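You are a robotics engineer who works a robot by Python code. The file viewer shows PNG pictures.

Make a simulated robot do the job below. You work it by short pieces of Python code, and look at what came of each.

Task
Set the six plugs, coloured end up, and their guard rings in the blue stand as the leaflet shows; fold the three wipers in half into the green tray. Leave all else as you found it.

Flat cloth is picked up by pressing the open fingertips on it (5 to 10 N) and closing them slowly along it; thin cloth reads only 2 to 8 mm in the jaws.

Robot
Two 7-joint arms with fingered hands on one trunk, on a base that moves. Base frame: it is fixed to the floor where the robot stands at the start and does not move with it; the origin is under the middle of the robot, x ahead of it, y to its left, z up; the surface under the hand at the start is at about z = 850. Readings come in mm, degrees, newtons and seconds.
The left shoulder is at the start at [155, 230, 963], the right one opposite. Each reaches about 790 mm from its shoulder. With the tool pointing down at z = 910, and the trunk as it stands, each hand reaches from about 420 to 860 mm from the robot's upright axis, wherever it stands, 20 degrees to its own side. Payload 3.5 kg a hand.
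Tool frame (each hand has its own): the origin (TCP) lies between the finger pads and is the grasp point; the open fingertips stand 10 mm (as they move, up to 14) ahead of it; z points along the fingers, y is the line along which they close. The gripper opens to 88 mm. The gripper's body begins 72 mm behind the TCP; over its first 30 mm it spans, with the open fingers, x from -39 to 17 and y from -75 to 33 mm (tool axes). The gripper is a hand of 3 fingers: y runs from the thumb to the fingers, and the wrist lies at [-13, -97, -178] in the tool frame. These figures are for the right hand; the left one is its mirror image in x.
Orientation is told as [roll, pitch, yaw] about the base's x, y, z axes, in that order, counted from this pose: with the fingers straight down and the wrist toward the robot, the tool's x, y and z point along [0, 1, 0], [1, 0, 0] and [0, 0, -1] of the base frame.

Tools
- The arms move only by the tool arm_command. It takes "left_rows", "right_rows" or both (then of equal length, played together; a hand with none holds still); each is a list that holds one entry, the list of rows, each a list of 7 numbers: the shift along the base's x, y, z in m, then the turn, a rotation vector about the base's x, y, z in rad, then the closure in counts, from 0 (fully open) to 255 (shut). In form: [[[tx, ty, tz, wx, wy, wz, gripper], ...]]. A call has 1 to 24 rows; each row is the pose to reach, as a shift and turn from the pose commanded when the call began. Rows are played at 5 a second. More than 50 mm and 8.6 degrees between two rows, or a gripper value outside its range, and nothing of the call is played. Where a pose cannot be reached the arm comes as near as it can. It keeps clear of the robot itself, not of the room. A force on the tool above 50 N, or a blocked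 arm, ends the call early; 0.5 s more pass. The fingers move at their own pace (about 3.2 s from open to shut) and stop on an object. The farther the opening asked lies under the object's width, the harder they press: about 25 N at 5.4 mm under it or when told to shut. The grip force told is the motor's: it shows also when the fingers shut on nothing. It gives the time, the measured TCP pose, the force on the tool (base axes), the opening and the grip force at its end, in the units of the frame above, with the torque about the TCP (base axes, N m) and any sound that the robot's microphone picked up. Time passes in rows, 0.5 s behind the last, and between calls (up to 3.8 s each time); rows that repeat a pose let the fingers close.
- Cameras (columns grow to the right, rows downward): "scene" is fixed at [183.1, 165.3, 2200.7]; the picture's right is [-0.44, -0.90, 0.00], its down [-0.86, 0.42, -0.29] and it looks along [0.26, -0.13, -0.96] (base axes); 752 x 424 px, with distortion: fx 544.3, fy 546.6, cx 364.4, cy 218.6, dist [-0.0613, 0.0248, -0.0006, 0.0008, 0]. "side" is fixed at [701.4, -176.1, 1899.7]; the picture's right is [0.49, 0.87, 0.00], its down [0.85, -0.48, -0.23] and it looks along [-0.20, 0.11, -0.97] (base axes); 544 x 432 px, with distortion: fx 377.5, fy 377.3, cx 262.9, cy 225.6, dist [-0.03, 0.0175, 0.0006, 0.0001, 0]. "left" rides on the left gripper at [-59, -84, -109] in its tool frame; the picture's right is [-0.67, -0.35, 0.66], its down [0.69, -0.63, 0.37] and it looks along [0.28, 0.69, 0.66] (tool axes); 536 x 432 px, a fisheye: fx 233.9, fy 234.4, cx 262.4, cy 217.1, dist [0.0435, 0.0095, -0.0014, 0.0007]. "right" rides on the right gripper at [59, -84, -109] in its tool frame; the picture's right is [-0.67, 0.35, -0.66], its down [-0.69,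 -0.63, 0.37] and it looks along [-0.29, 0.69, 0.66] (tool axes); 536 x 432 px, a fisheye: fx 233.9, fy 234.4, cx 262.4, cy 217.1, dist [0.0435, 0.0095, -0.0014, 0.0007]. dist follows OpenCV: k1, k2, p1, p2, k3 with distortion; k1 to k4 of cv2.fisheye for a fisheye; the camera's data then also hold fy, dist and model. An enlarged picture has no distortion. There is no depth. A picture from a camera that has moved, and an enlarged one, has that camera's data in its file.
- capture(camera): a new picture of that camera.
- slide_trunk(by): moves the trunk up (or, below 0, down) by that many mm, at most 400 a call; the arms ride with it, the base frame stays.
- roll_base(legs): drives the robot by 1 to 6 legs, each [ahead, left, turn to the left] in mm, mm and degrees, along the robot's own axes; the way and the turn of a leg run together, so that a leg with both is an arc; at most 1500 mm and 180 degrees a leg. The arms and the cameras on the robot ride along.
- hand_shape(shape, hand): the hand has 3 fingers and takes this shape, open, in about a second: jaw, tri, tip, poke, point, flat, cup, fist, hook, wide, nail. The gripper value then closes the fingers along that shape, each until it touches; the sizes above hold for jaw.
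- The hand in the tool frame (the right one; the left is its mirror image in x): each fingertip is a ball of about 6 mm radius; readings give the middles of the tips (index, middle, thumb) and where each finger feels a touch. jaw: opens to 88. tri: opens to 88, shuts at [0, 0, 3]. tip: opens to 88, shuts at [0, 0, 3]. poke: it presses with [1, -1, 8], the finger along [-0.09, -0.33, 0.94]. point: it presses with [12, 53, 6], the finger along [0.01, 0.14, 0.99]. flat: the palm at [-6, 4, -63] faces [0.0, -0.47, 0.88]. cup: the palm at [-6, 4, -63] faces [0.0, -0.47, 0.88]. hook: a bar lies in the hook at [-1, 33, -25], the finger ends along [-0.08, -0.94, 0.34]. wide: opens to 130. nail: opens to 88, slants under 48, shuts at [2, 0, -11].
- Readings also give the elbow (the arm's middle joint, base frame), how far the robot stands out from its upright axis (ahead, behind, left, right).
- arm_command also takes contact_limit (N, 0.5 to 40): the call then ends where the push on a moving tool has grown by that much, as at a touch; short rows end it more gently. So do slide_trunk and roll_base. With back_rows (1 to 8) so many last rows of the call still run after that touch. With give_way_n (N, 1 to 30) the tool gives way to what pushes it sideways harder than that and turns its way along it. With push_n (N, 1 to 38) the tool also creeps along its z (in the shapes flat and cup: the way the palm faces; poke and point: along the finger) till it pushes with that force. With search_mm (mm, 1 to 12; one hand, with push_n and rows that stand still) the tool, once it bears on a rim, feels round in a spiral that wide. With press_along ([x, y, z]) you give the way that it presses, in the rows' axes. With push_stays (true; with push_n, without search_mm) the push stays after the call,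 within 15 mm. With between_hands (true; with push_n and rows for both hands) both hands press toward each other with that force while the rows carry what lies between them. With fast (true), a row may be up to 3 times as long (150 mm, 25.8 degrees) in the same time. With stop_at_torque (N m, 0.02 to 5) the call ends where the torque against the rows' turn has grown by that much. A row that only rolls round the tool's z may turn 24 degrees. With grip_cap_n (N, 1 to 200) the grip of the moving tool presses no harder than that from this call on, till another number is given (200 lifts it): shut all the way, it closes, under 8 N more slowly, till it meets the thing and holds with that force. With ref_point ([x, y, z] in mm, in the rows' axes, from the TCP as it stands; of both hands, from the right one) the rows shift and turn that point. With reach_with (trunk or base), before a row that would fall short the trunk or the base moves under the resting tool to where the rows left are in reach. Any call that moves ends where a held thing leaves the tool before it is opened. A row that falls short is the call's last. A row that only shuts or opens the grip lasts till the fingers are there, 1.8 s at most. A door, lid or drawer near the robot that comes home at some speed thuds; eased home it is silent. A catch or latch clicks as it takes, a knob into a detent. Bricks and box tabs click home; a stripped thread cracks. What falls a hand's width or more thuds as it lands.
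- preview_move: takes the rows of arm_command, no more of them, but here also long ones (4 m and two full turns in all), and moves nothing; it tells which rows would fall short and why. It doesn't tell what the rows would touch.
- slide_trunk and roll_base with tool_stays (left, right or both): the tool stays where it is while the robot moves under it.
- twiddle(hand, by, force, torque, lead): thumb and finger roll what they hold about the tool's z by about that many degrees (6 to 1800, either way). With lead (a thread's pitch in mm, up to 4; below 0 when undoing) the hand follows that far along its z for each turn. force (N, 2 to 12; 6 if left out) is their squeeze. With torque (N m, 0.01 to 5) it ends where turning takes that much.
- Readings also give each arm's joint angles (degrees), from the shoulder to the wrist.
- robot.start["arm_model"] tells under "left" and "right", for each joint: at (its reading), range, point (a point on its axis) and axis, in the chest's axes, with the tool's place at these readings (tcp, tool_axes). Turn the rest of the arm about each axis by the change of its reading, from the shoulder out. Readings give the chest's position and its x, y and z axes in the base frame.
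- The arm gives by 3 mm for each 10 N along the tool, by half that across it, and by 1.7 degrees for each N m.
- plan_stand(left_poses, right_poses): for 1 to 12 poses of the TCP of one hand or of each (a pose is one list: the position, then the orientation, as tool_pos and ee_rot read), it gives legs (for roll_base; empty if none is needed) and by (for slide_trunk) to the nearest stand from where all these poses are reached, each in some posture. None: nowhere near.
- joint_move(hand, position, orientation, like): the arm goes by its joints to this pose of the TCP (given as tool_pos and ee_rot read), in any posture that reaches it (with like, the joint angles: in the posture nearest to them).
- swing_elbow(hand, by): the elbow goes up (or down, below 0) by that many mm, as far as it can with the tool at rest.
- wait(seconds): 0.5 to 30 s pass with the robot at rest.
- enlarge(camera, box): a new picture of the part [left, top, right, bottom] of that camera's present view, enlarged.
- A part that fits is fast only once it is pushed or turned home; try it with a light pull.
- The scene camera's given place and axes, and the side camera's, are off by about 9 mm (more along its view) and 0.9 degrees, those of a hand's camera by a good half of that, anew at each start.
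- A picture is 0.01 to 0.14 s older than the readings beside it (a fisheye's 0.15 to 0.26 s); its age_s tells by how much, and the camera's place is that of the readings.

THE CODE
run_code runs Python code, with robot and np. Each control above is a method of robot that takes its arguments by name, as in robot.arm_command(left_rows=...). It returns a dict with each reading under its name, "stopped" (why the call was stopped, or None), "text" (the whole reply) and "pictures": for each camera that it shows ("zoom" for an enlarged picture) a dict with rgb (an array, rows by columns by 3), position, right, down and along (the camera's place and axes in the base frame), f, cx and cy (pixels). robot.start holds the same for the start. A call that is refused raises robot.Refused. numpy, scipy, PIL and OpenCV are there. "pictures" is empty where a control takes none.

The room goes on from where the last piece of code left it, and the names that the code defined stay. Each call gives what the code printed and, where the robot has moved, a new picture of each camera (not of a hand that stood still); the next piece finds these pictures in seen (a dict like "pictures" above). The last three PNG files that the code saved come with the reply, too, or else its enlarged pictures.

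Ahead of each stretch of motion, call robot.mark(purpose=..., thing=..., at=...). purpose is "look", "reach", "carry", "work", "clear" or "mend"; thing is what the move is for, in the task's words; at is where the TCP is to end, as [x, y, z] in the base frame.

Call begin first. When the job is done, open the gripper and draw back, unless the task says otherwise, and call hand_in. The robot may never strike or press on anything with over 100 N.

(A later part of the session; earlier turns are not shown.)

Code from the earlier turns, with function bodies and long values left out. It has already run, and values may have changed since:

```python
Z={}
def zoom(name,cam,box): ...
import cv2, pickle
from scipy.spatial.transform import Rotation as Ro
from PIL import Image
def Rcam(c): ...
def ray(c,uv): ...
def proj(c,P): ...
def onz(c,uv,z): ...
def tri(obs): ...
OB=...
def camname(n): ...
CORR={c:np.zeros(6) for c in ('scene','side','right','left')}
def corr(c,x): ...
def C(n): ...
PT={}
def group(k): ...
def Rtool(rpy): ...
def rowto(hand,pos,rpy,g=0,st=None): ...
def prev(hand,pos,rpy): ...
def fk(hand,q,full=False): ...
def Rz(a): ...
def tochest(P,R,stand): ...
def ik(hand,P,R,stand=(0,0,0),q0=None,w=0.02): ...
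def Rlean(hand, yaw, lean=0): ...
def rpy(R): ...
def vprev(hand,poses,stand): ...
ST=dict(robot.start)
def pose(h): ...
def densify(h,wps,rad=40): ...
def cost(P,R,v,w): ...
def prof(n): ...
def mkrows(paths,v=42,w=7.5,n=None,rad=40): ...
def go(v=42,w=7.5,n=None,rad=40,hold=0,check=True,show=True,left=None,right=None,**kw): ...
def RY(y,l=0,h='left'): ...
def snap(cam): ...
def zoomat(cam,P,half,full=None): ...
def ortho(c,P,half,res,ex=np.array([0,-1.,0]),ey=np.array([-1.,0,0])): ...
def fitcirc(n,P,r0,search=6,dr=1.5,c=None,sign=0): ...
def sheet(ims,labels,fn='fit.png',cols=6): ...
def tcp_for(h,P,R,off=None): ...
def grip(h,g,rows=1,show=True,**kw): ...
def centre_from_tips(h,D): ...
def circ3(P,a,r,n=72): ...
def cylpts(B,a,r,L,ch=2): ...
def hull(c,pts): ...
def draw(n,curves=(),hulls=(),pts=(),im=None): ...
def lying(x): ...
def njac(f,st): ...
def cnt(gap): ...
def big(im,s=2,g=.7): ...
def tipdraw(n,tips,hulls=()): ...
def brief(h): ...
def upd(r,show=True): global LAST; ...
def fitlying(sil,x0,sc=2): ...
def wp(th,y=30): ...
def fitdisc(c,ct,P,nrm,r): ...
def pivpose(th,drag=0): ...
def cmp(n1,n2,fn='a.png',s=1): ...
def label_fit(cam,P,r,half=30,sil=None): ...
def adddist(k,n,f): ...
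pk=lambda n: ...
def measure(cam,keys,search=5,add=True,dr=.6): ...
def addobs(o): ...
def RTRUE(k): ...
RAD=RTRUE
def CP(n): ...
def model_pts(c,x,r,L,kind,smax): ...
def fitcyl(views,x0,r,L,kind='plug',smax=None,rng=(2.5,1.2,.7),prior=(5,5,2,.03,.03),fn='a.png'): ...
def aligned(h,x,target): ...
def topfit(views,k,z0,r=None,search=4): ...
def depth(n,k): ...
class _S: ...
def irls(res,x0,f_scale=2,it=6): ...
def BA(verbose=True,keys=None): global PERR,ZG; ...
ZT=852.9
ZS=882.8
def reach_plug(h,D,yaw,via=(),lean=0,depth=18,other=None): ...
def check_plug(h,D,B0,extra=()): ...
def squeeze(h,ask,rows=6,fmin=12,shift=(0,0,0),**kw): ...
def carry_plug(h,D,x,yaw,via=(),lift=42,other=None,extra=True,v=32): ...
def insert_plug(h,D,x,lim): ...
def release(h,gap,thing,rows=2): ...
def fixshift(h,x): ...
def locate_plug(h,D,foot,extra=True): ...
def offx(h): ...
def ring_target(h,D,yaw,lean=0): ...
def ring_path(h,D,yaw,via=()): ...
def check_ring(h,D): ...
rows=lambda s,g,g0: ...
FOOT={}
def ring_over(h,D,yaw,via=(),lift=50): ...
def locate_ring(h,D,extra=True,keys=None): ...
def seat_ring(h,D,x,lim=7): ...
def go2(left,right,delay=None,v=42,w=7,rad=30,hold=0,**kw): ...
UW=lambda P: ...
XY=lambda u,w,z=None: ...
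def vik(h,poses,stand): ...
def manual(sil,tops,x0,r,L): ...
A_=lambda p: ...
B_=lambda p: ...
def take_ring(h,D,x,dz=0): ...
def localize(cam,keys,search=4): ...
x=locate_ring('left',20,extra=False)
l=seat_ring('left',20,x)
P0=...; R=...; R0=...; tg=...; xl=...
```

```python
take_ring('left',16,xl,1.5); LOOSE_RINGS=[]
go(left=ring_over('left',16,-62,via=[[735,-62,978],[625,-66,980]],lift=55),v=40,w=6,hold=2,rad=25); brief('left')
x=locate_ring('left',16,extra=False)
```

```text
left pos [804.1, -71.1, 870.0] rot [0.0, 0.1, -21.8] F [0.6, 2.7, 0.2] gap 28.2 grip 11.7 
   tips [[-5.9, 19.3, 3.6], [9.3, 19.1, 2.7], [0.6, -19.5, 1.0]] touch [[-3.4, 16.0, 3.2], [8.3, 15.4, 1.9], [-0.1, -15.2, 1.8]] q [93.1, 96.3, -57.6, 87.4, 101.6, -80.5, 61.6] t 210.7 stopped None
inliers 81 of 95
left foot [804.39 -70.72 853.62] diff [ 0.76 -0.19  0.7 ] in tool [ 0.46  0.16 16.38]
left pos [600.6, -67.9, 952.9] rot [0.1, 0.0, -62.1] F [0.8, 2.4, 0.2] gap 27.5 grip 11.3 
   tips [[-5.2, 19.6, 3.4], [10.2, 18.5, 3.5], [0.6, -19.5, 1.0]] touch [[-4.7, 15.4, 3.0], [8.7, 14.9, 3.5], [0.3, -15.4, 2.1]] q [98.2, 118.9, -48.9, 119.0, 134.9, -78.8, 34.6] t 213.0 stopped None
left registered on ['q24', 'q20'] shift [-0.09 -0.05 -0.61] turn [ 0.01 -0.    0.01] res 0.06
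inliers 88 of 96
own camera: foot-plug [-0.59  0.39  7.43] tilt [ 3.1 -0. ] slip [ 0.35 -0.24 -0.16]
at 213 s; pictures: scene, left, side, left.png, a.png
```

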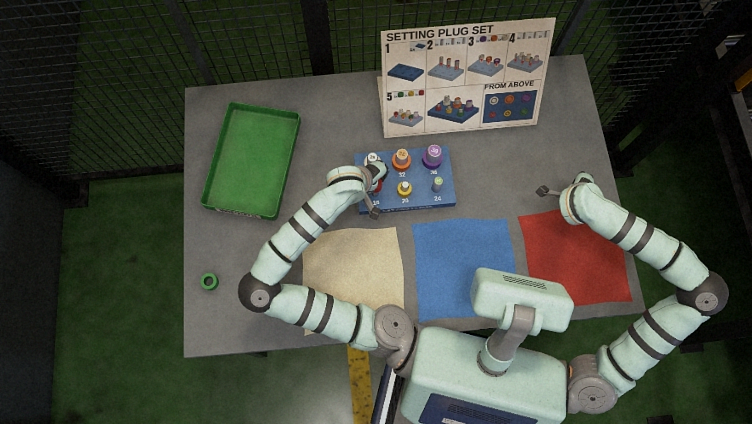

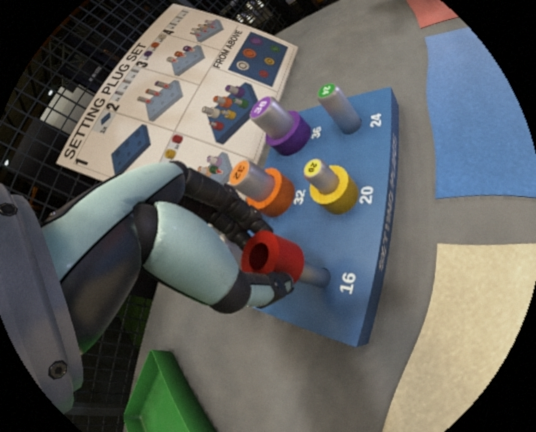

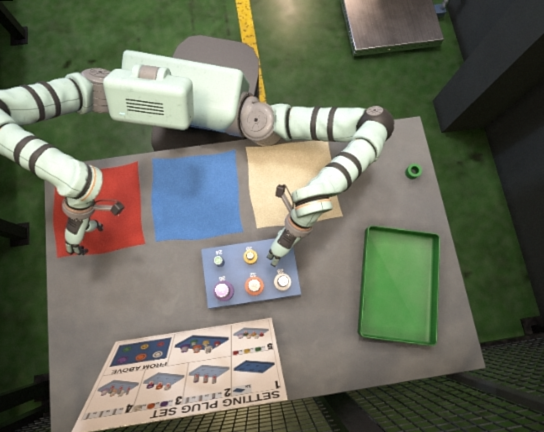

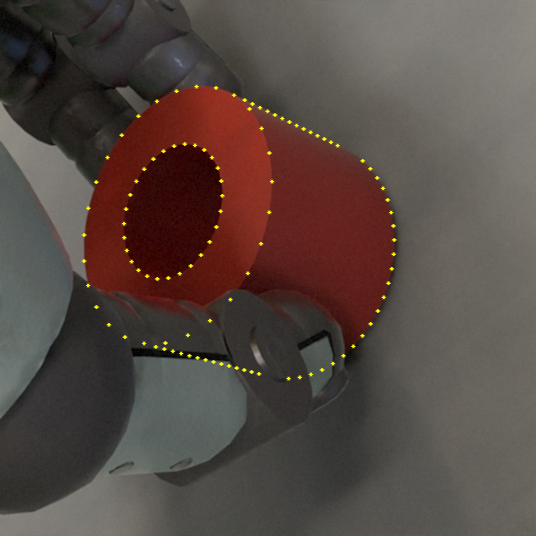

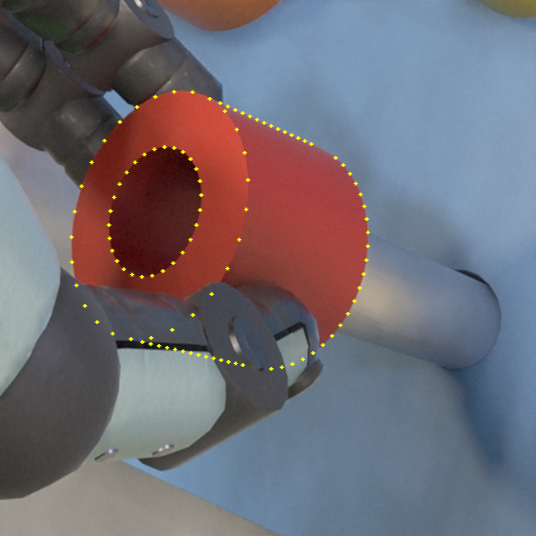

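```python
l=seat_ring('left',16,x)
if l<2.5:
    release('left',40,'red guard ring',1)
    P0,R0=pose('left'); robot.mark(purpose='clear',thing='red guard ring',at=list(P0+[0,0,75]))
    go(left=[(P0+[0,0,45],R0),(P0+[-5,25,76],RY(-50),cnt(48))],rad=15)
    robot.mark(purpose='reach',thing='green guard ring',at=list(ring_target('left',24,-8)[0]))
    upd(robot.roll_base(legs=[[0,0,21.5]])); brief('left'); brief('right'); print(ST['robot x, y, heading'])
    tg,R=ring_target('left',24,-8); tg=tg+[0,0,3]
    go2([(tg+[0,-30,70],R,cnt(58)),(tg+[0,0,30],R,None),(tg,R,cnt(52))],[([385,-420,995],RY(-25,0,'right'),cnt(40))],v=40,hold=2,rad=25); brief('left')
    xl=check_ring('left',24)
```

```text
left pos [600.7, -68.9, 897.7] rot [2.8, -1.7, -62.2] F [0.6, 2.1, 5.7] gap 27.9 grip 12.2 
   tips [[-5.2, 18.4, 2.8], [8.7, 18.8, 2.0], [0.6, -19.5, 1.0]] touch [[-3.5, 14.2, 3.4], [7.0, 15.0, 2.1], [-0.1, -14.9, 2.6]] q [97.7, 122.2, -59.2, 127.4, 121.4, -63.3, 31.7] t 216.5 stopped None
left to go -1.9
left pos [569.7, 179.0, 971.2] rot [0.0, 0.0, -28.6] F [-0.9, 0.7, 1.0] gap 47.6 grip 0.1 
   tips [[-4.2, 30.0, 3.6], [9.1, 29.7, 4.1], [-0.6, -31.1, 3.2]] touch None q [99.2, 123.2, -46.2, 121.4, 134.0, -84.0, 48.4] t 221.4 stopped None
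right pos [500.8, -294.2, 994.6] rot [0.0, 0.2, -42.5] F [-1.2, 0.0, 0.6] gap 49.6 grip 0.1 
   tips [[5.0, 30.8, 2.8], [-9.1, 31.0, 3.0], [0.1, -31.9, 2.1]] touch None q [153.4, 61.5, -94.2, 103.8, -125.1, 113.9, -124.7] t 221.4 stopped None
[-1.7, -1.1, -19.4]
left pos [586.7, 402.8, 873.3] rot [0.0, 0.0, -8.1] F [-0.5, 0.7, -0.6] gap 52.5 grip 0.0 
   tips [[-5.1, 32.2, 2.9], [8.9, 32.2, 3.1], [0.3, -31.9, 1.5]] touch None q [103.6, 143.1, -84.3, 109.7, 125.1, -60.1, 18.1] t 224.2 stopped None
inliers 87 of 88
left foot [587.25 403.48 851.75] diff [ 0.6   0.59 -1.28] in tool [ 0.75  0.45 21.55]
at 224 s; pictures: scene, right, left, side, left.png
```

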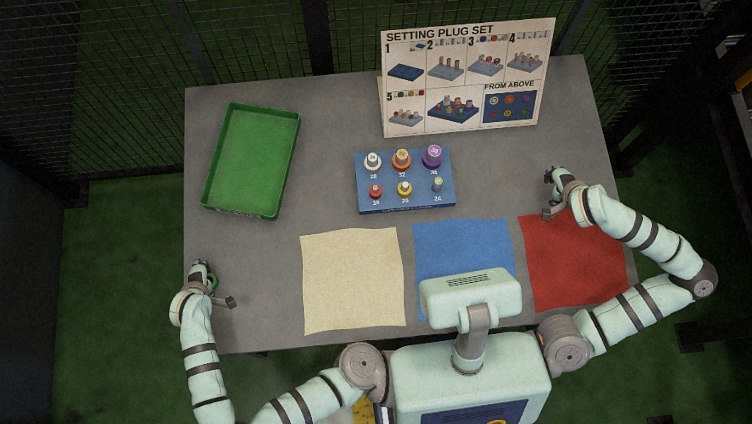

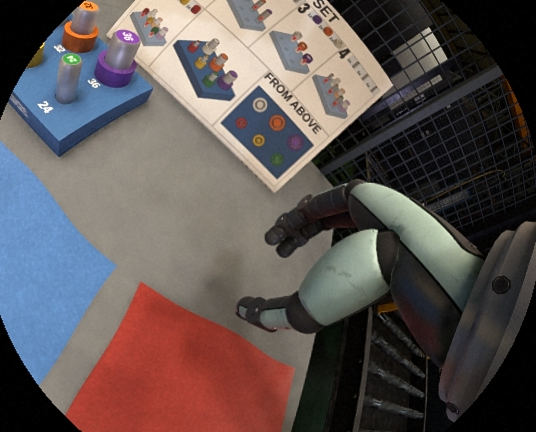

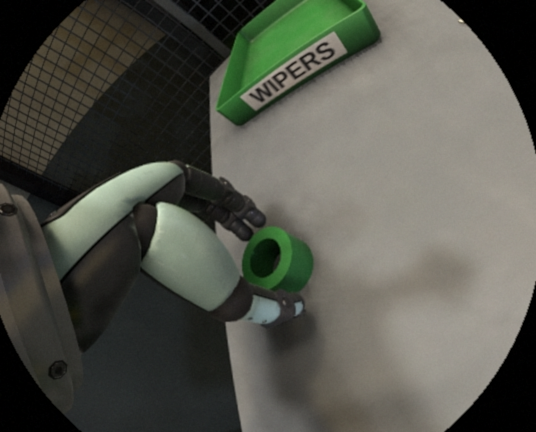

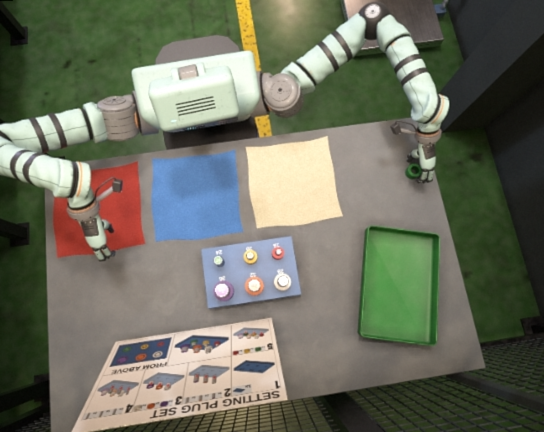

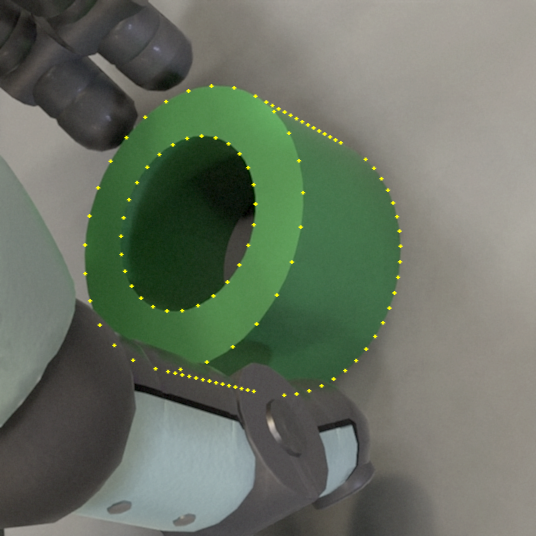

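```python
brief('left'); print(xl)
```

```text
left pos [586.7, 402.8, 873.3] rot [0.0, 0.0, -8.1] F [-0.5, 0.7, -0.6] gap 52.5 grip 0.0 
   tips [[-5.1, 32.2, 2.9], [8.9, 32.2, 3.1], [0.3, -31.9, 1.5]] touch None q [103.6, 143.1, -84.3, 109.7, 125.1, -60.1, 18.1] t 224.2 stopped None
[587.25 403.48 851.75  -0.     0.  ]
at 224 s; pictures: none, as the robot has not moved
```

```python
robot.mark(purpose='reach',thing='green guard ring',at=list(pose('left')[0]+[0,0,-3]))
take_ring('left',24,xl,-3)
print(FOOT['left'])
path=ring_over('left',24,-58,via=[np.array([565,150,972.]),np.array([537,-150,982.])],lift=50)
for p in path: print(p[0], None if p[1] is None else rpy(p[1]))
rows=mkrows({'left':path},40,6,None,25); print(len(rows['left_rows'][0]))
print(robot.preview_move(**{k:[v[0][:24]] for k,v in rows.items()})['text'][:400])
```

```text
left pos [586.7, 403.1, 870.4] rot [0.0, 0.0, -8.1] F [-1.5, 0.7, 1.3] gap 36.4 grip 8.7 
   tips [[-4.5, 23.8, 2.1], [8.4, 23.0, 3.2], [0.2, -25.0, 2.2]] touch [[-3.9, 19.2, 2.8], [7.3, 17.8, 3.3], [-0.1, -20.4, 2.6]] q [103.6, 143.1, -84.8, 109.8, 124.8, -59.5, 17.8] t 225.3 stopped None
inliers 81 of 87
left foot [585.77 403.61 852.6 ] diff [-0.88  0.72 -0.43] in tool [ 0.38 -0.99 17.8 ]
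[ 0.38 -0.99 17.8 ]
[586.7 403.1 878.4] [ 0.   0.  -8.1]
[586.7 403.1 920.4] None
[565. 150. 972.] None
[ 537. -150.  982.] None
[ 544.63 -216.62  969.84] [  0.   0. -58.]
[ 544.63 -216.62  959.84] [  0.   0. -58.]
19
every row is in reach
left fingertips at the last pose, as now bent (base frame): [[553.0, -240.0, 957.0], [564.0, -231.0, 957.0], [531.0, -195.0, 957.0]]
at 225 s; pictures: scene, left, side, left.png
```

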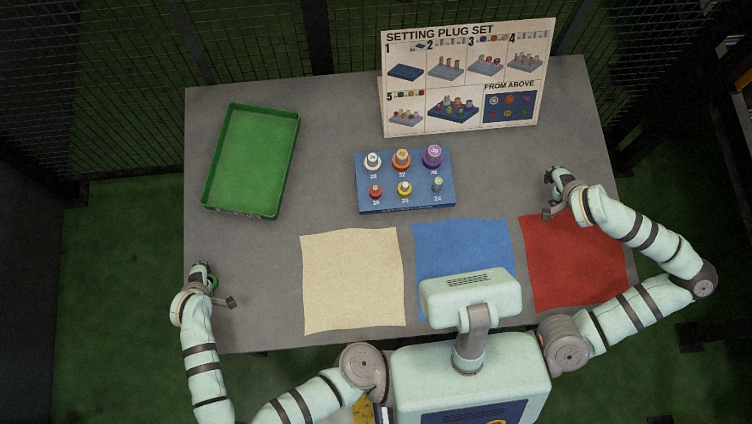

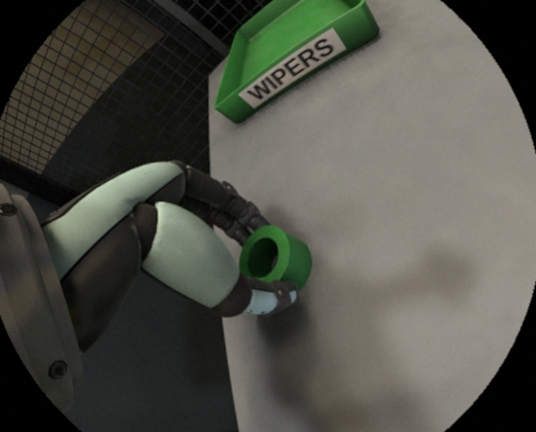

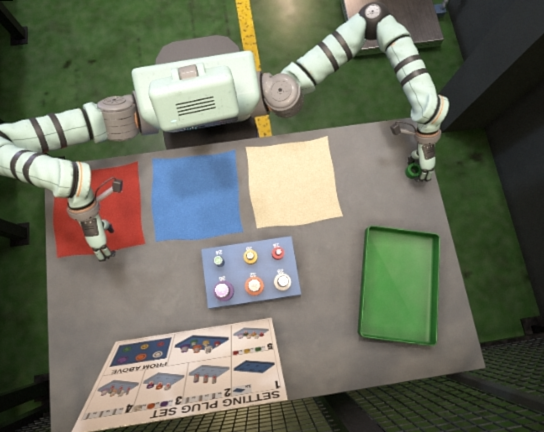

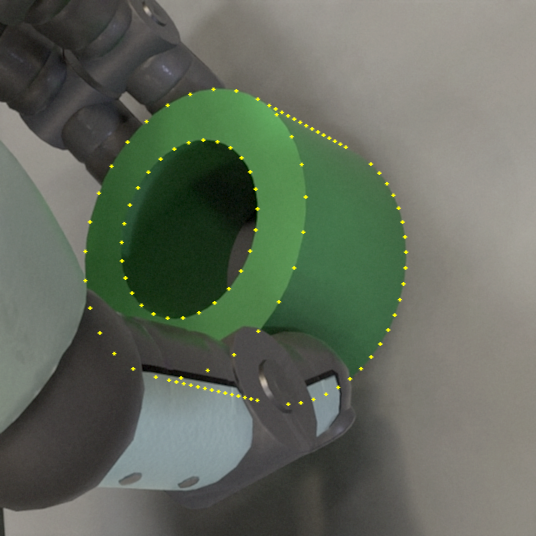

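```python
go(left=path,v=40,w=6,hold=2,rad=25); brief('left')
x=locate_ring('left',24,extra=False)
```

```text
left pos [544.4, -216.3, 960.0] rot [-0.2, -0.1, -57.8] F [-1.1, -0.6, 0.7] gap 33.0 grip 12.0 
   tips [[-4.0, 23.4, 3.4], [10.1, 23.1, 3.3], [-0.1, -23.1, 1.9]] touch [[-2.6, 19.7, 3.3], [8.4, 17.9, 3.4], [-0.3, -18.7, 1.7]] q [118.5, 44.2, -51.5, 94.8, 110.9, -103.8, 71.3] t 230.4 stopped None
left registered on ['q32', 'q28', 'q20'] shift [-0.31 -0.55 -1.13] turn [0.01 0.03 0.03] res 0.26
inliers 81 of 90
own camera: foot-plug [ 1.05 -0.29  6.21] tilt [-0.11 -0.21] slip [ 1.38  0.87 -0.18]
at 230 s; pictures: scene, left, side, a.png
```

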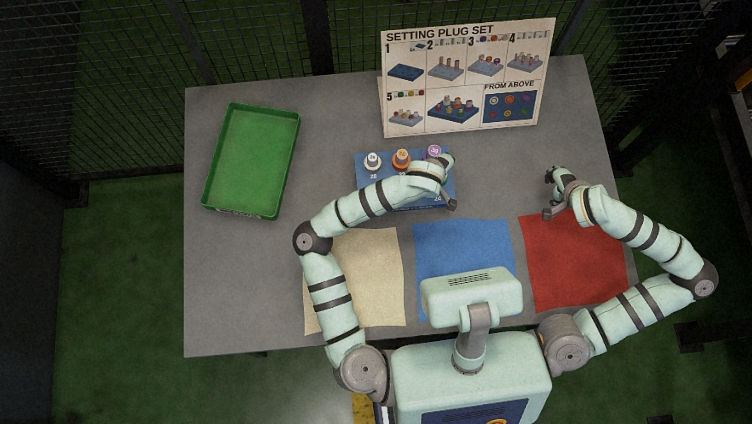

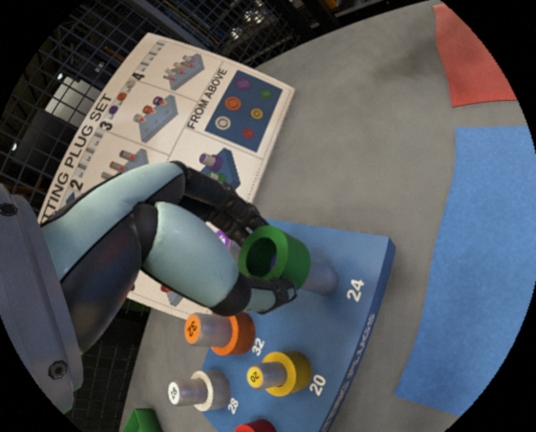

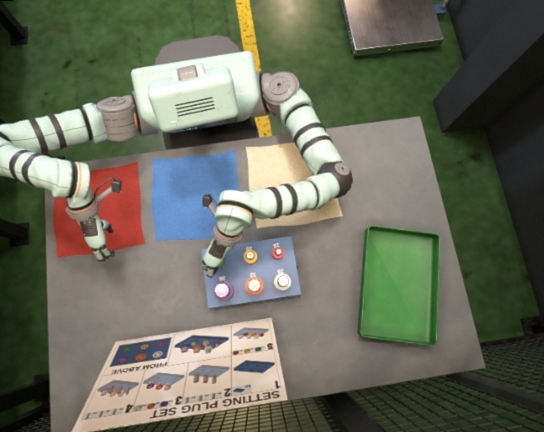

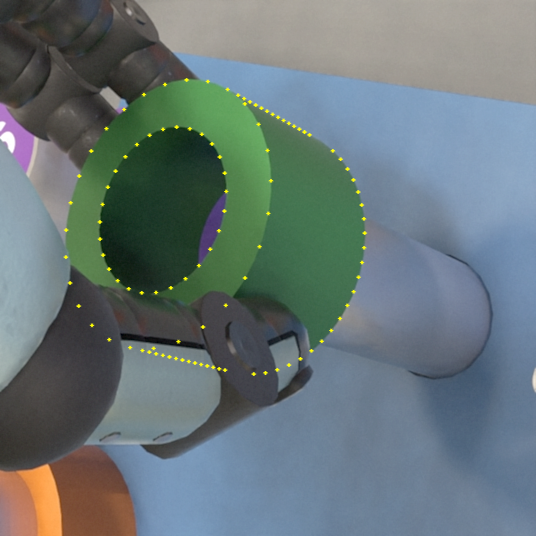

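```python
l=seat_ring('left',24,x)
```

```text
left pos [543.5, -215.8, 899.6] rot [-0.1, -0.2, -57.8] F [0.4, 2.0, 5.4] gap 33.0 grip 11.8 
   tips [[-4.0, 23.4, 3.4], [10.1, 23.1, 3.3], [-0.1, -23.1, 1.9]] touch [[-3.3, 20.0, 3.3], [7.7, 19.8, 2.6], [0.6, -19.2, 2.1]] q [111.0, 44.5, -53.0, 101.0, 102.6, -98.8, 71.9] t 233.9 stopped None
left to go -2.0
at 234 s; pictures: scene, left, side
```

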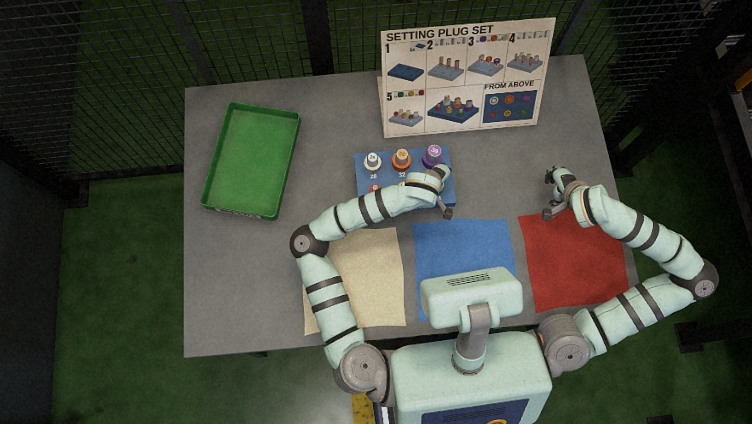

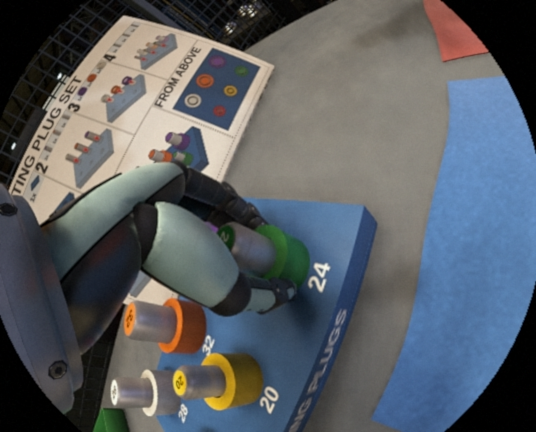

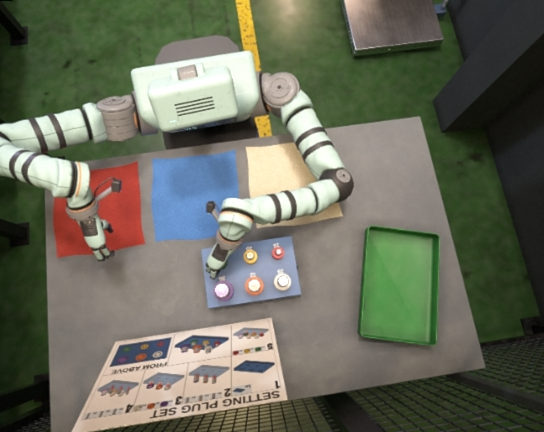

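```python
EU=XY(1,0,0); EW=XY(0,1,0)
def topview(n,uc,wc,hu,hw,res=1,z=None):
    return ortho(C(n),XY(uc,wc,ZT+1.5 if z is None else z),(hw,hu),res,ex=-EW,ey=-EU)
def grid(im,uc,wc,hu,hw,res=1,step=50):
    im=np.ascontiguousarray(im).copy()
    for u in np.arange(np.ceil((uc-hu)/step)*step,uc+hu+1,step):
        r=int(round((uc+hu-u)/res)); cv2.line(im,(0,r),(8,r),(255,255,0),1); cv2.putText(im,str(int(u)),(10,r+4),0,.38,(255,255,0),1)
    for w in np.arange(np.ceil((wc-hw)/step)*step,wc+hw+1,step):
        c=int(round((wc+hw-w)/res)); cv2.line(im,(c,0),(c,8),(255,255,0),1); cv2.putText(im,str(int(w)),(c-12,20),0,.38,(255,255,0),1)
    return im
a=snap('scene'); b=snap('side')
im=np.vstack([grid(topview(n,380,-50,170,450,.8),380,-50,170,450,.8) for n in (a,b)])
Image.fromarray(im).save('a.png')
```

```text
at 234 s; pictures: a.png
```

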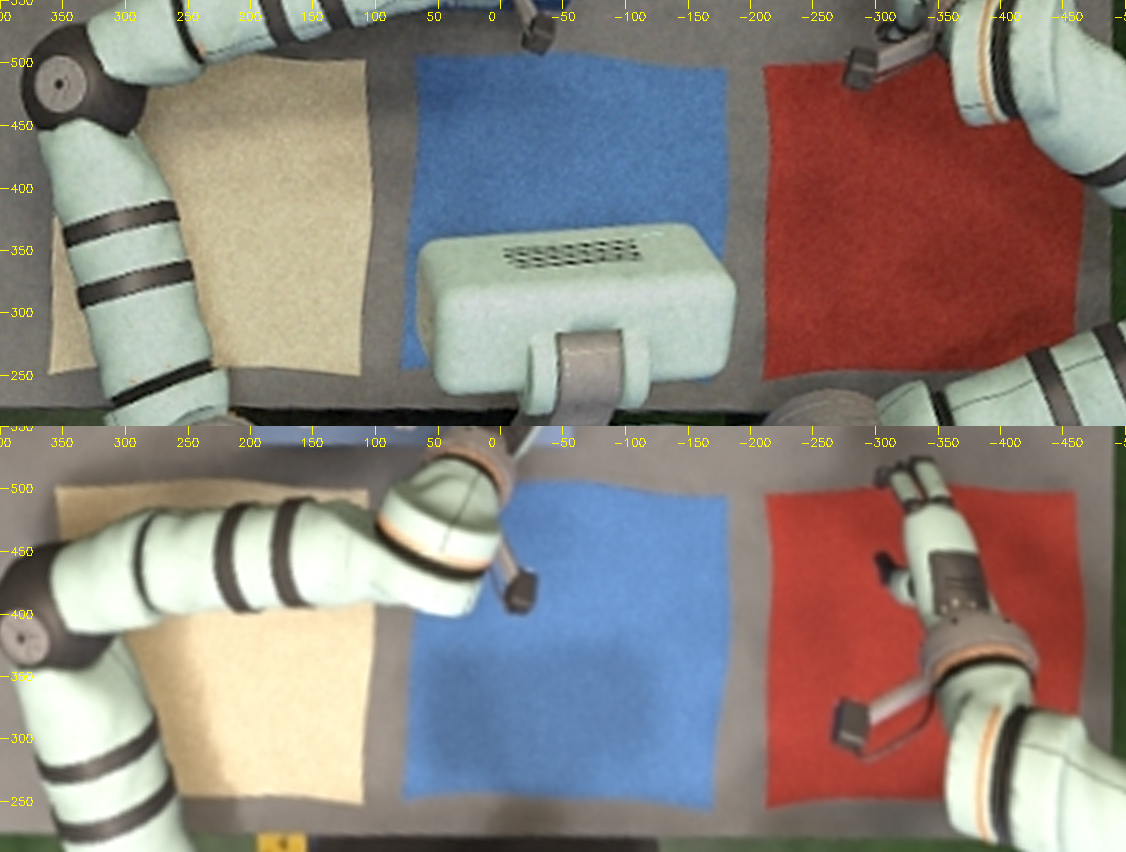

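```python
TC=np.array([717.,465.]); TT=np.array([.961,-.277]); TN=np.array([-.277,-.961])
def stand(u,w,hd): p=XY(u,w); return (p[0],p[1],hd-21)
def RT(yaw,lean=0,h='left',pitch=0):
    # yaw relative to the table normal; pitch>0 tips the fingers forward
    R=Rlean(h,0,lean); R=Ro.from_euler('y',-pitch,degrees=True).as_matrix()@R
    return Rz(yaw-21)@R
def pair(c,ang,half,z):
    d=np.array([-np.sin(np.radians(ang)),np.cos(np.radians(ang))])
    return XY(*(np.array(c)+half*d),z),XY(*(np.array(c)-half*d),z)
print(RT(21,0,'left',20)[:,2])
HALF=98
for st in [(0,330,21),(0,350,21),(0,380,21),(0,380,15),(0,350,27)]:
    S=stand(*st); print('stand',st)
    for nm,s,z in [('out',125,985),('end',-45,872),('lay',-65,885)]:
        Pl,Pr=pair(TC+s*TN,74,HALF,z)
        for h,P,opts in (('right',Pr,[(25,0,0),(30,0,0),(30,0,15),(35,0,15),(40,0,15),(35,-15,15),(35,15,15)]),('left',Pl,[(35,0,0),(45,0,0),(50,0,0),(50,15,0),(50,0,15)])):
            out=[]
            for o in opts:
                q,e=ik(h,P,RT(o[0],o[1],h,o[2]),S,q0=ST[h+'_joint angles']); out.append(f'{o}:{e:.0f}/q4={q[3]:.0f},q7={q[6]:.0f}')
            print('  ',nm,h,' '.join(out))
```

```text
[ 0.34  0.   -0.94]
stand (0, 330, 21)
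   out right (25, 0, 0):15/q4=75,q7=-169 (30, 0, 0):26/q4=78,q7=-169 (30, 0, 15):0/q4=85,q7=-168 (35, 0, 15):7/q4=86,q7=-169 (40, 0, 15):20/q4=88,q7=-169 (35, -15, 15):0/q4=89,q7=-169 (35, 15, 15):24/q4=85,q7=-169
   out left (35, 0, 0):0/q4=51,q7=129 (45, 0, 0):0/q4=42,q7=137 (50, 0, 0):0/q4=36,q7=141 (50, 15, 0):0/q4=63,q7=152 (50, 0, 15):0/q4=46,q7=147
   end right (25, 0, 0):9/q4=41,q7=-169 (30, 0, 0):17/q4=47,q7=-169 (30, 0, 15):0/q4=61,q7=-156 (35, 0, 15):0/q4=60,q7=-164 (40, 0, 15):2/q4=59,q7=-169 (35, -15, 15):0/q4=62,q7=-156 (35, 15, 15):9/q4=59,q7=-169
   end left (35, 0, 0):0/q4=73,q7=120 (45, 0, 0):0/q4=68,q7=131 (50, 0, 0):0/q4=65,q7=135 (50, 15, 0):0/q4=81,q7=144 (50, 0, 15):0/q4=74,q7=147
   lay right (25, 0, 0):17/q4=37,q7=-169 (30, 0, 0):24/q4=42,q7=-169 (30, 0, 15):0/q4=53,q7=-160 (35, 0, 15):0/q4=52,q7=-169 (40, 0, 15):7/q4=54,q7=-169 (35, -15, 15):0/q4=55,q7=-161 (35, 15, 15):12/q4=54,q7=-169
   lay left (35, 0, 0):0/q4=71,q7=117 (45, 0, 0):0/q4=67,q7=127 (50, 0, 0):0/q4=64,q7=132 (50, 15, 0):0/q4=80,q7=140 (50, 0, 15):0/q4=73,q7=143
stand (0, 350, 21)
   out right (25, 0, 0):18/q4=77,q7=-169 (30, 0, 0):29/q4=80,q7=-169 (30, 0, 15):0/q4=86,q7=-169 (35, 0, 15):11/q4=87,q7=-169 (40, 0, 15):24/q4=90,q7=-169 (35, -15, 15):0/q4=90,q7=-169 (35, 15, 15):29/q4=87,q7=-169
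   out left (35, 0, 0):0/q4=45,q7=128 (45, 0, 0):0/q4=33,q7=135 (50, 0, 0):0/q4=23,q7=137 (50, 15, 0):0/q4=58,q7=152 (50, 0, 15):0/q4=37,q7=145
   end right (25, 0, 0):7/q4=45,q7=-169 (30, 0, 0):15/q4=50,q7=-169 (30, 0, 15):0/q4=65,q7=-156 (35, 0, 15):0/q4=63,q7=-164 (40, 0, 15):2/q4=62,q7=-169 (35, -15, 15):0/q4=67,q7=-156 (35, 15, 15):9/q4=62,q7=-169
   end left (35, 0, 0):0/q4=71,q7=122 (45, 0, 0):0/q4=66,q7=132 (50, 0, 0):0/q4=63,q7=137 (50, 15, 0):0/q4=80,q7=145 (50, 0, 15):0/q4=71,q7=147
   lay right (25, 0, 0):14/q4=41,q7=-169 (30, 0, 0):21/q4=46,q7=-169 (30, 0, 15):0/q4=58,q7=-159 (35, 0, 15):0/q4=56,q7=-168 (40, 0, 15):7/q4=58,q7=-169 (35, -15, 15):0/q4=60,q7=-160 (35, 15, 15):12/q4=57,q7=-169
   lay left (35, 0, 0):0/q4=70,q7=118 (45, 0, 0):0/q4=65,q7=129 (50, 0, 0):0/q4=62,q7=133 (50, 15, 0):0/q4=78,q7=142 (50, 0, 15):0/q4=71,q7=144
stand (0, 380, 21)
   out right (25, 0, 0):23/q4=80,q7=-169 (30, 0, 0):34/q4=83,q7=-169 (30, 0, 15):4/q4=88,q7=-169 (35, 0, 15):17/q4=90,q7=-169 (40, 0, 15):30/q4=92,q7=-169 (35, -15, 15):0/q4=91,q7=-169 (35, 15, 15):36/q4=90,q7=-169
   out left (35, 0, 0):0/q4=31,q7=123 (45, 0, 0):4/q4=11,q7=123 (50, 0, 0):10/q4=11,q7=129 (50, 15, 0):0/q4=49,q7=151 (50, 0, 15):3/q4=13,q7=131
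   end right (25, 0, 0):5/q4=51,q7=-169 (30, 0, 0):14/q4=56,q7=-169 (30, 0, 15):0/q4=69,q7=-156 (35, 0, 15):0/q4=68,q7=-165 (40, 0, 15):3/q4=67,q7=-169 (35, -15, 15):0/q4=72,q7=-156 (35, 15, 15):11/q4=66,q7=-169
   end left (35, 0, 0):0/q4=68,q7=123 (45, 0, 0):0/q4=62,q7=133 (50, 0, 0):0/q4=59,q7=138 (50, 15, 0):0/q4=77,q7=147 (50, 0, 15):0/q4=67,q7=148
   lay right (25, 0, 0):11/q4=47,q7=-169 (30, 0, 0):19/q4=51,q7=-169 (30, 0, 15):0/q4=63,q7=-159 (35, 0, 15):0/q4=62,q7=-168 (40, 0, 15):7/q4=63,q7=-169 (35, -15, 15):0/q4=66,q7=-159 (35, 15, 15):13/q4=62,q7=-169
   lay left (35, 0, 0):0/q4=67,q7=120 (45, 0, 0):0/q4=61,q7=130 (50, 0, 0):0/q4=58,q7=135 (50, 15, 0):0/q4=76,q7=144 (50, 0, 15):0/q4=67,q7=145
stand (0, 380, 15)
   out right (25, 0, 0):25/q4=75,q7=-169 (30, 0, 0):36/q4=78,q7=-169 (30, 0, 15):5/q4=82,q7=-169 (35, 0, 15):18/q4=85,q7=-169 (40, 0, 15):30/q4=87,q7=-169 (35, -15, 15):0/q4=86,q7=-169 (35, 15, 15):36/q4=84,q7=-169
   out left (35, 0, 0):0/q4=51,q7=134 (45, 0, 0):0/q4=41,q7=143 (50, 0, 0):0/q4=34,q7=147 (50, 15, 0):0/q4=62,q7=157 (50, 0, 15):0/q4=42,q7=151
   end right (25, 0, 0):15/q4=43,q7=-169 (30, 0, 0):23/q4=48,q7=-169 (30, 0, 15):0/q4=58,q7=-162 (35, 0, 15):0/q4=57,q7=-169 (40, 0, 15):10/q4=60,q7=-169 (35, -15, 15):0/q4=61,q7=-160 (35, 15, 15):18/q4=59,q7=-169
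   end left (35, 0, 0):0/q4=79,q7=130 (45, 0, 0):0/q4=74,q7=140 (50, 0, 0):0/q4=71,q7=144 (50, 15, 0):0/q4=86,q7=153 (50, 0, 15):0/q4=78,q7=155
   lay right (25, 0, 0):22/q4=39,q7=-169 (30, 0, 0):29/q4=44,q7=-169 (30, 0, 15):0/q4=51,q7=-166 (35, 0, 15):4/q4=51,q7=-169 (40, 0, 15):15/q4=55,q7=-169 (35, -15, 15):0/q4=53,q7=-165 (35, 15, 15):21/q4=55,q7=-169
   lay left (35, 0, 0):0/q4=78,q7=127 (45, 0, 0):0/q4=73,q7=137 (50, 0, 0):0/q4=71,q7=142 (50, 15, 0):0/q4=86,q7=150 (50, 0, 15):0/q4=78,q7=152
stand (0, 350, 27)
   out right (25, 0, 0):17/q4=82,q7=-169 (30, 0, 0):28/q4=85,q7=-169 (30, 0, 15):0/q4=91,q7=-169 (35, 0, 15):12/q4=92,q7=-169 (40, 0, 15):25/q4=94,q7=-169 (35, -15, 15):0/q4=95,q7=-169 (35, 15, 15):30/q4=92,q7=-169
   out left (35, 0, 0):0/q4=17,q7=109 (45, 0, 0):10/q4=11,q7=117 (50, 0, 0):15/q4=11,q7=122 (50, 15, 0):0/q4=44,q7=144 (50, 0, 15):7/q4=16,q7=126
   end right (25, 0, 0):0/q4=55,q7=-169 (30, 0, 0):7/q4=58,q7=-169 (30, 0, 15):0/q4=74,q7=-151 (35, 0, 15):0/q4=73,q7=-159 (40, 0, 15):0/q4=71,q7=-169 (35, -15, 15):0/q4=76,q7=-152 (35, 15, 15):4/q4=69,q7=-169
   end left (35, 0, 0):0/q4=59,q7=113 (45, 0, 0):0/q4=53,q7=123 (50, 0, 0):0/q4=48,q7=127 (50, 15, 0):0/q4=69,q7=138 (50, 0, 15):0/q4=59,q7=138
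   lay right (25, 0, 0):4/q4=49,q7=-169 (30, 0, 0):12/q4=53,q7=-169 (30, 0, 15):0/q4=69,q7=-154 (35, 0, 15):0/q4=67,q7=-162 (40, 0, 15):0/q4=66,q7=-169 (35, -15, 15):0/q4=70,q7=-155 (35, 15, 15):6/q4=65,q7=-169
   lay left (35, 0, 0):0/q4=57,q7=110 (45, 0, 0):0/q4=51,q7=120 (50, 0, 0):0/q4=47,q7=124 (50, 15, 0):0/q4=68,q7=135 (50, 0, 15):0/q4=59,q7=135
at 234 s; pictures: none, as the robot has not moved
```

```python
def base():
    x,y,hd=ST['robot x, y, heading']; return np.array([x,y,0.]),Rz(hd),hd
def RP(x,y,z): b,R,hd=base(); return b+R@np.array([x,y,z],float)
GAP=46; PRE=-12
b,Rb,hd=base()
release('left',48,'green guard ring',1)
P0,R0=pose('left')
tl,tr=RP(475,HALF,965),RP(475,-HALF,965)
robot.mark(purpose='clear',thing='green guard ring',at=list(tl))
go2([(P0+[0,0,62],R0),(P0+[0,0,80],R0),(tl,RY(hd+PRE),cnt(GAP))],[(tr,RY(hd+PRE,0,'right'),cnt(GAP))],delay={'right':3},v=38,w=7,rad=18,hold=2)
brief('left'); brief('right')
```

```text
left pos [478.8, -65.7, 963.4] rot [-0.1, 0.0, -31.5] F [-1.0, 2.1, -0.1] gap 47.4 grip 0.0 
   tips [[-5.4, 29.9, 3.4], [8.4, 30.1, 3.6], [0.5, -30.5, 2.3]] touch None q [131.0, 71.9, -61.1, 129.2, 127.0, -111.3, 113.4] t 239.3 stopped None
right pos [414.6, -249.7, 965.1] rot [-0.3, -0.1, -31.2] F [-0.5, -2.8, 0.8] gap 45.2 grip 0.0 
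   tips [[5.6, 28.1, 3.0], [-8.3, 29.5, 4.2], [0.0, -30.0, 2.1]] touch None q [152.9, 67.3, -85.9, 126.5, -122.0, 113.5, -116.4] t 239.3 stopped None
at 239 s; pictures: scene, right, left, side
```

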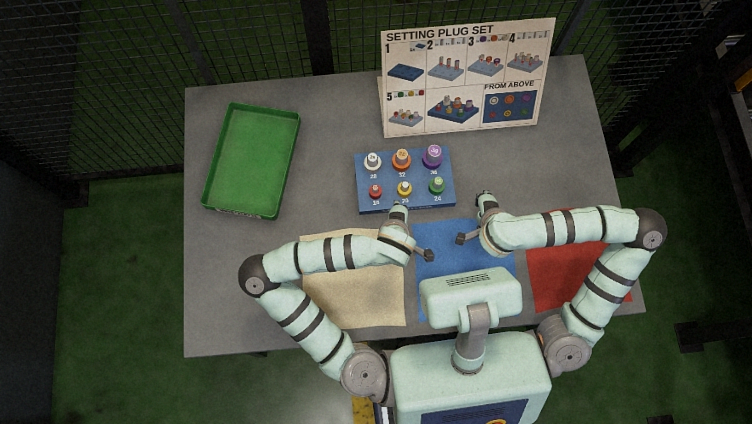

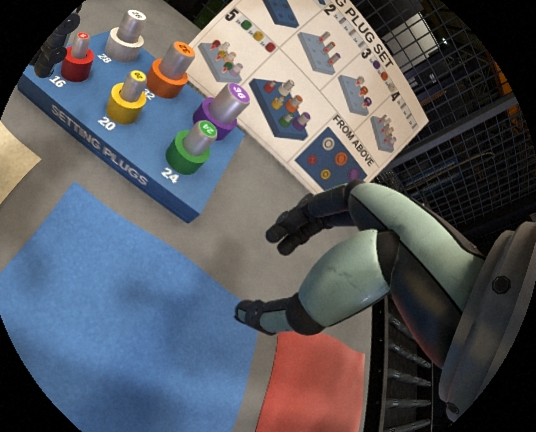

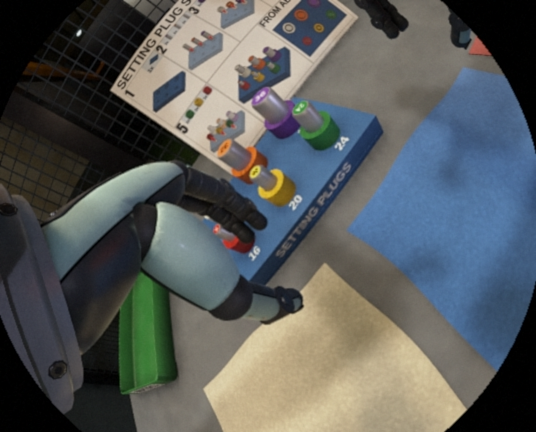

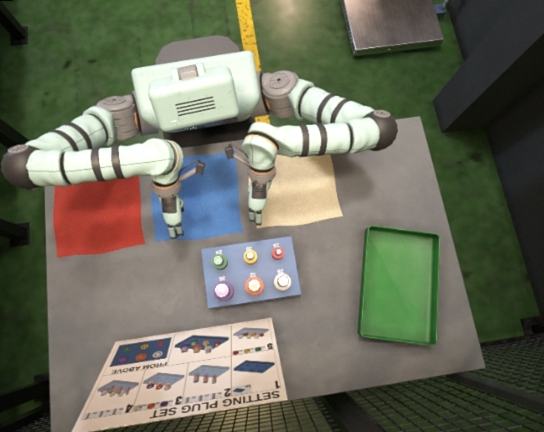

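```python
b=snap('side'); c=C(b)
for uv in [(352,52),(441,40),(340,0),(436,0)]:
    print(uv,[UW(onz(c,uv,z)).round() for z in (0,100,400,800)])
for uv in [(433,92),(480,147),(505,0)]:
    print('cab',uv,[UW(onz(c,uv,z)).round() for z in (0,400,800)])
n1=zoomat('right',XY(620,70,910),130); n2=zoomat('scene',XY(620,70,900),140); zoom('sc_leaf','scene',[420,80,545,135]); zoom('sd_box','side',[150,0,470,150])
def fitw(im,h): return cv2.resize(im,(int(im.shape[1]*h/im.shape[0]),h),interpolation=cv2.INTER_CUBIC)
Image.fromarray(np.hstack([fitw(Z[n1]['rgb'],480),fitw(Z[n2]['rgb'],480)])).save('a.png')
Image.fromarray(big(Z['sc_leaf']['rgb'],1.3,1)).save('b.png'); Image.fromarray(big(Z['sd_box']['rgb'],1.8,.5)).save('c.png')
rows=mkrows({'left':[(RP(475,HALF,860),None)],'right':[(RP(475,-HALF,860),None)]})
print(robot.preview_move(**rows)['text'])
```

```text
(352, 52) [array([-635.,  833.]), array([-564.,  793.]), array([-349.,  675.]), array([-64., 517.])]
(441, 40) [array([-641., 1372.]), array([-569., 1305.]), array([-354., 1101.]), array([-67., 830.])]
(340, 0) [array([-1000.,   836.]), array([-910.,  796.]), array([-638.,  677.]), array([-276.,  519.])]
(436, 0) [array([-919., 1416.]), array([-833., 1346.]), array([-574., 1135.]), array([-229.,  855.])]
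cab (433, 92) [array([-314., 1237.]), array([-96., 994.]), array([122., 751.])]
cab (480, 147) [array([  52., 1410.]), array([ 193., 1131.]), array([334., 851.])]
cab (505, 0) [array([-860., 1836.]), array([-527., 1467.]), array([-194., 1098.])]
every row is in reach
left fingertips at the last pose, as now bent (base frame): [[502.0, -86.0, 857.0], [509.0, -74.0, 857.0], [454.0, -50.0, 857.0]]
right fingertips at the last pose, as now bent (base frame): [[441.0, -262.0, 857.0], [434.0, -274.0, 856.0], [388.0, -236.0, 858.0]]
at 239 s; pictures: scene, side, a.png, b.png, c.png
```

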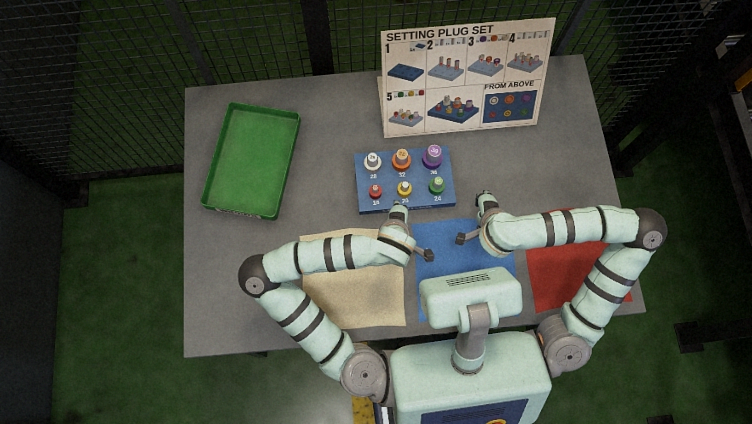

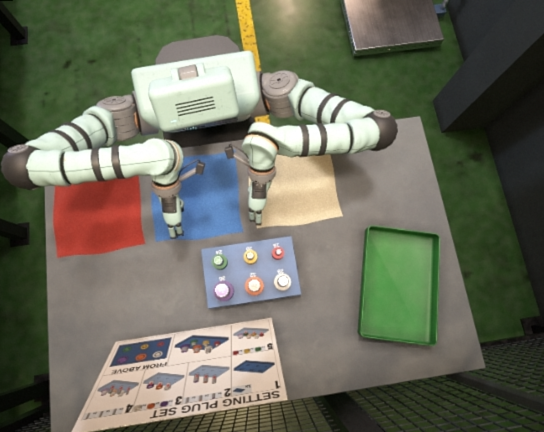

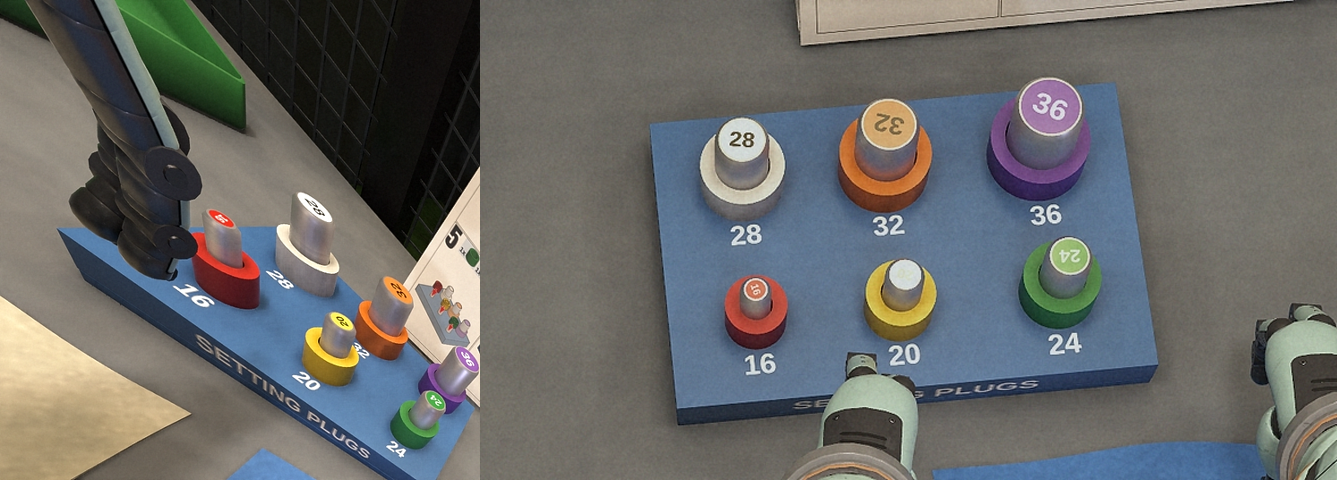

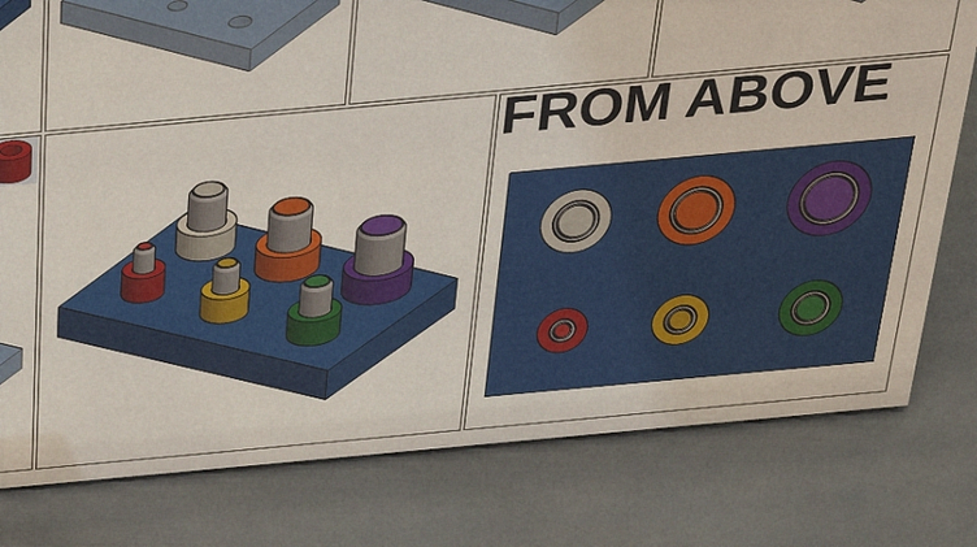

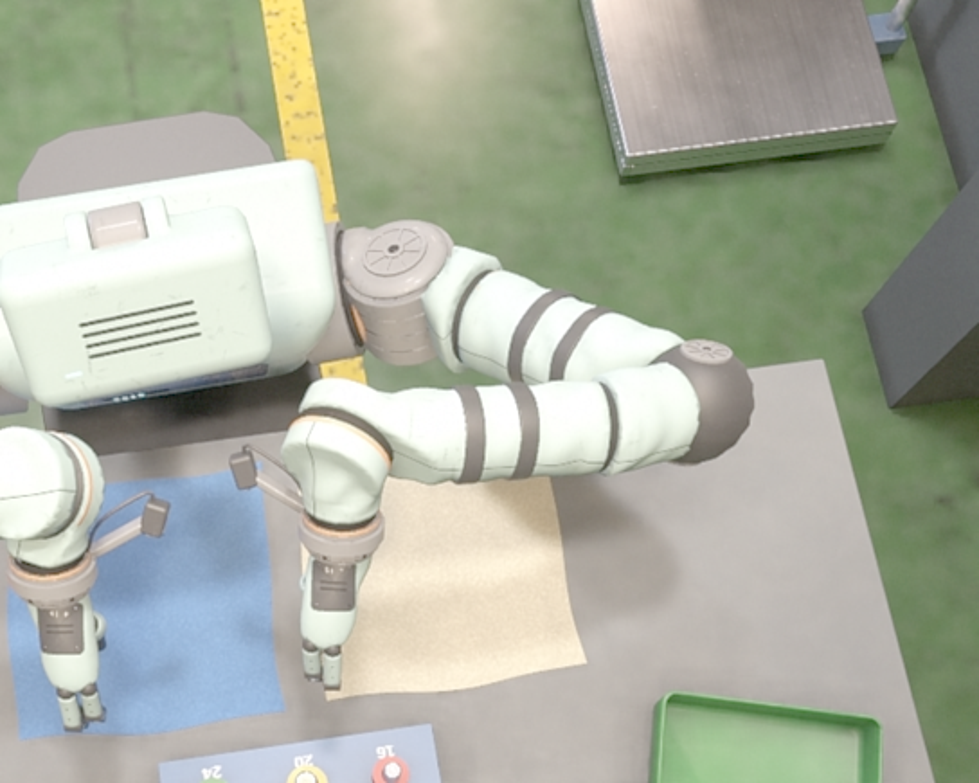

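```python
def leg_to(u,w,hd,frm=None):
    x,y,h=frm or ST['robot x, y, heading']; S=stand(u,w,hd); d=Rz(h).T@np.array([S[0]-x,S[1]-y,0]); th=np.radians(S[2]-h)
    if abs(th)>1e-6:
        V=np.array([[np.sin(th),-(1-np.cos(th))],[1-np.cos(th),np.sin(th)]])/th; d=np.linalg.solve(V,d[:2])
    return [float(d[0]),float(d[1]),float(np.degrees(th))]
def drive(u,w,hd,**kw):
    l=leg_to(u,w,hd); upd(robot.roll_base(legs=[l],**kw)); x,y,h=ST['robot x, y, heading']
    print('leg',np.round(l,1),'-> stand',UW([x,y]),round(h+21,1),'stopped',LAST.get('stopped'),'t',ST['time'])
    for hh in ('left','right'): print(hh,UW(ST[hh+'_tool_pos']),ST[hh+'_tool_pos'][2],'gap',ST[hh+'_finger_gap'],'F',ST[hh+'_force'])
robot.mark(purpose='reach',thing='yellow wiper',at=list(XY(375.5,233+HALF,863)))
drive(-100,233,0)
```

```text
leg [-95.5 236.   -1.6] -> stand [-99.94 233.82] 0.0 stopped None t 241.8
left [374.04 331.26] 963.3 gap 47.4 F [0.6, 1.8, -0.5]
right [374.71 136.14] 965.0 gap 45.2 F [1.3, -2.6, 1.3]
at 242 s; pictures: scene, right, left, side
```

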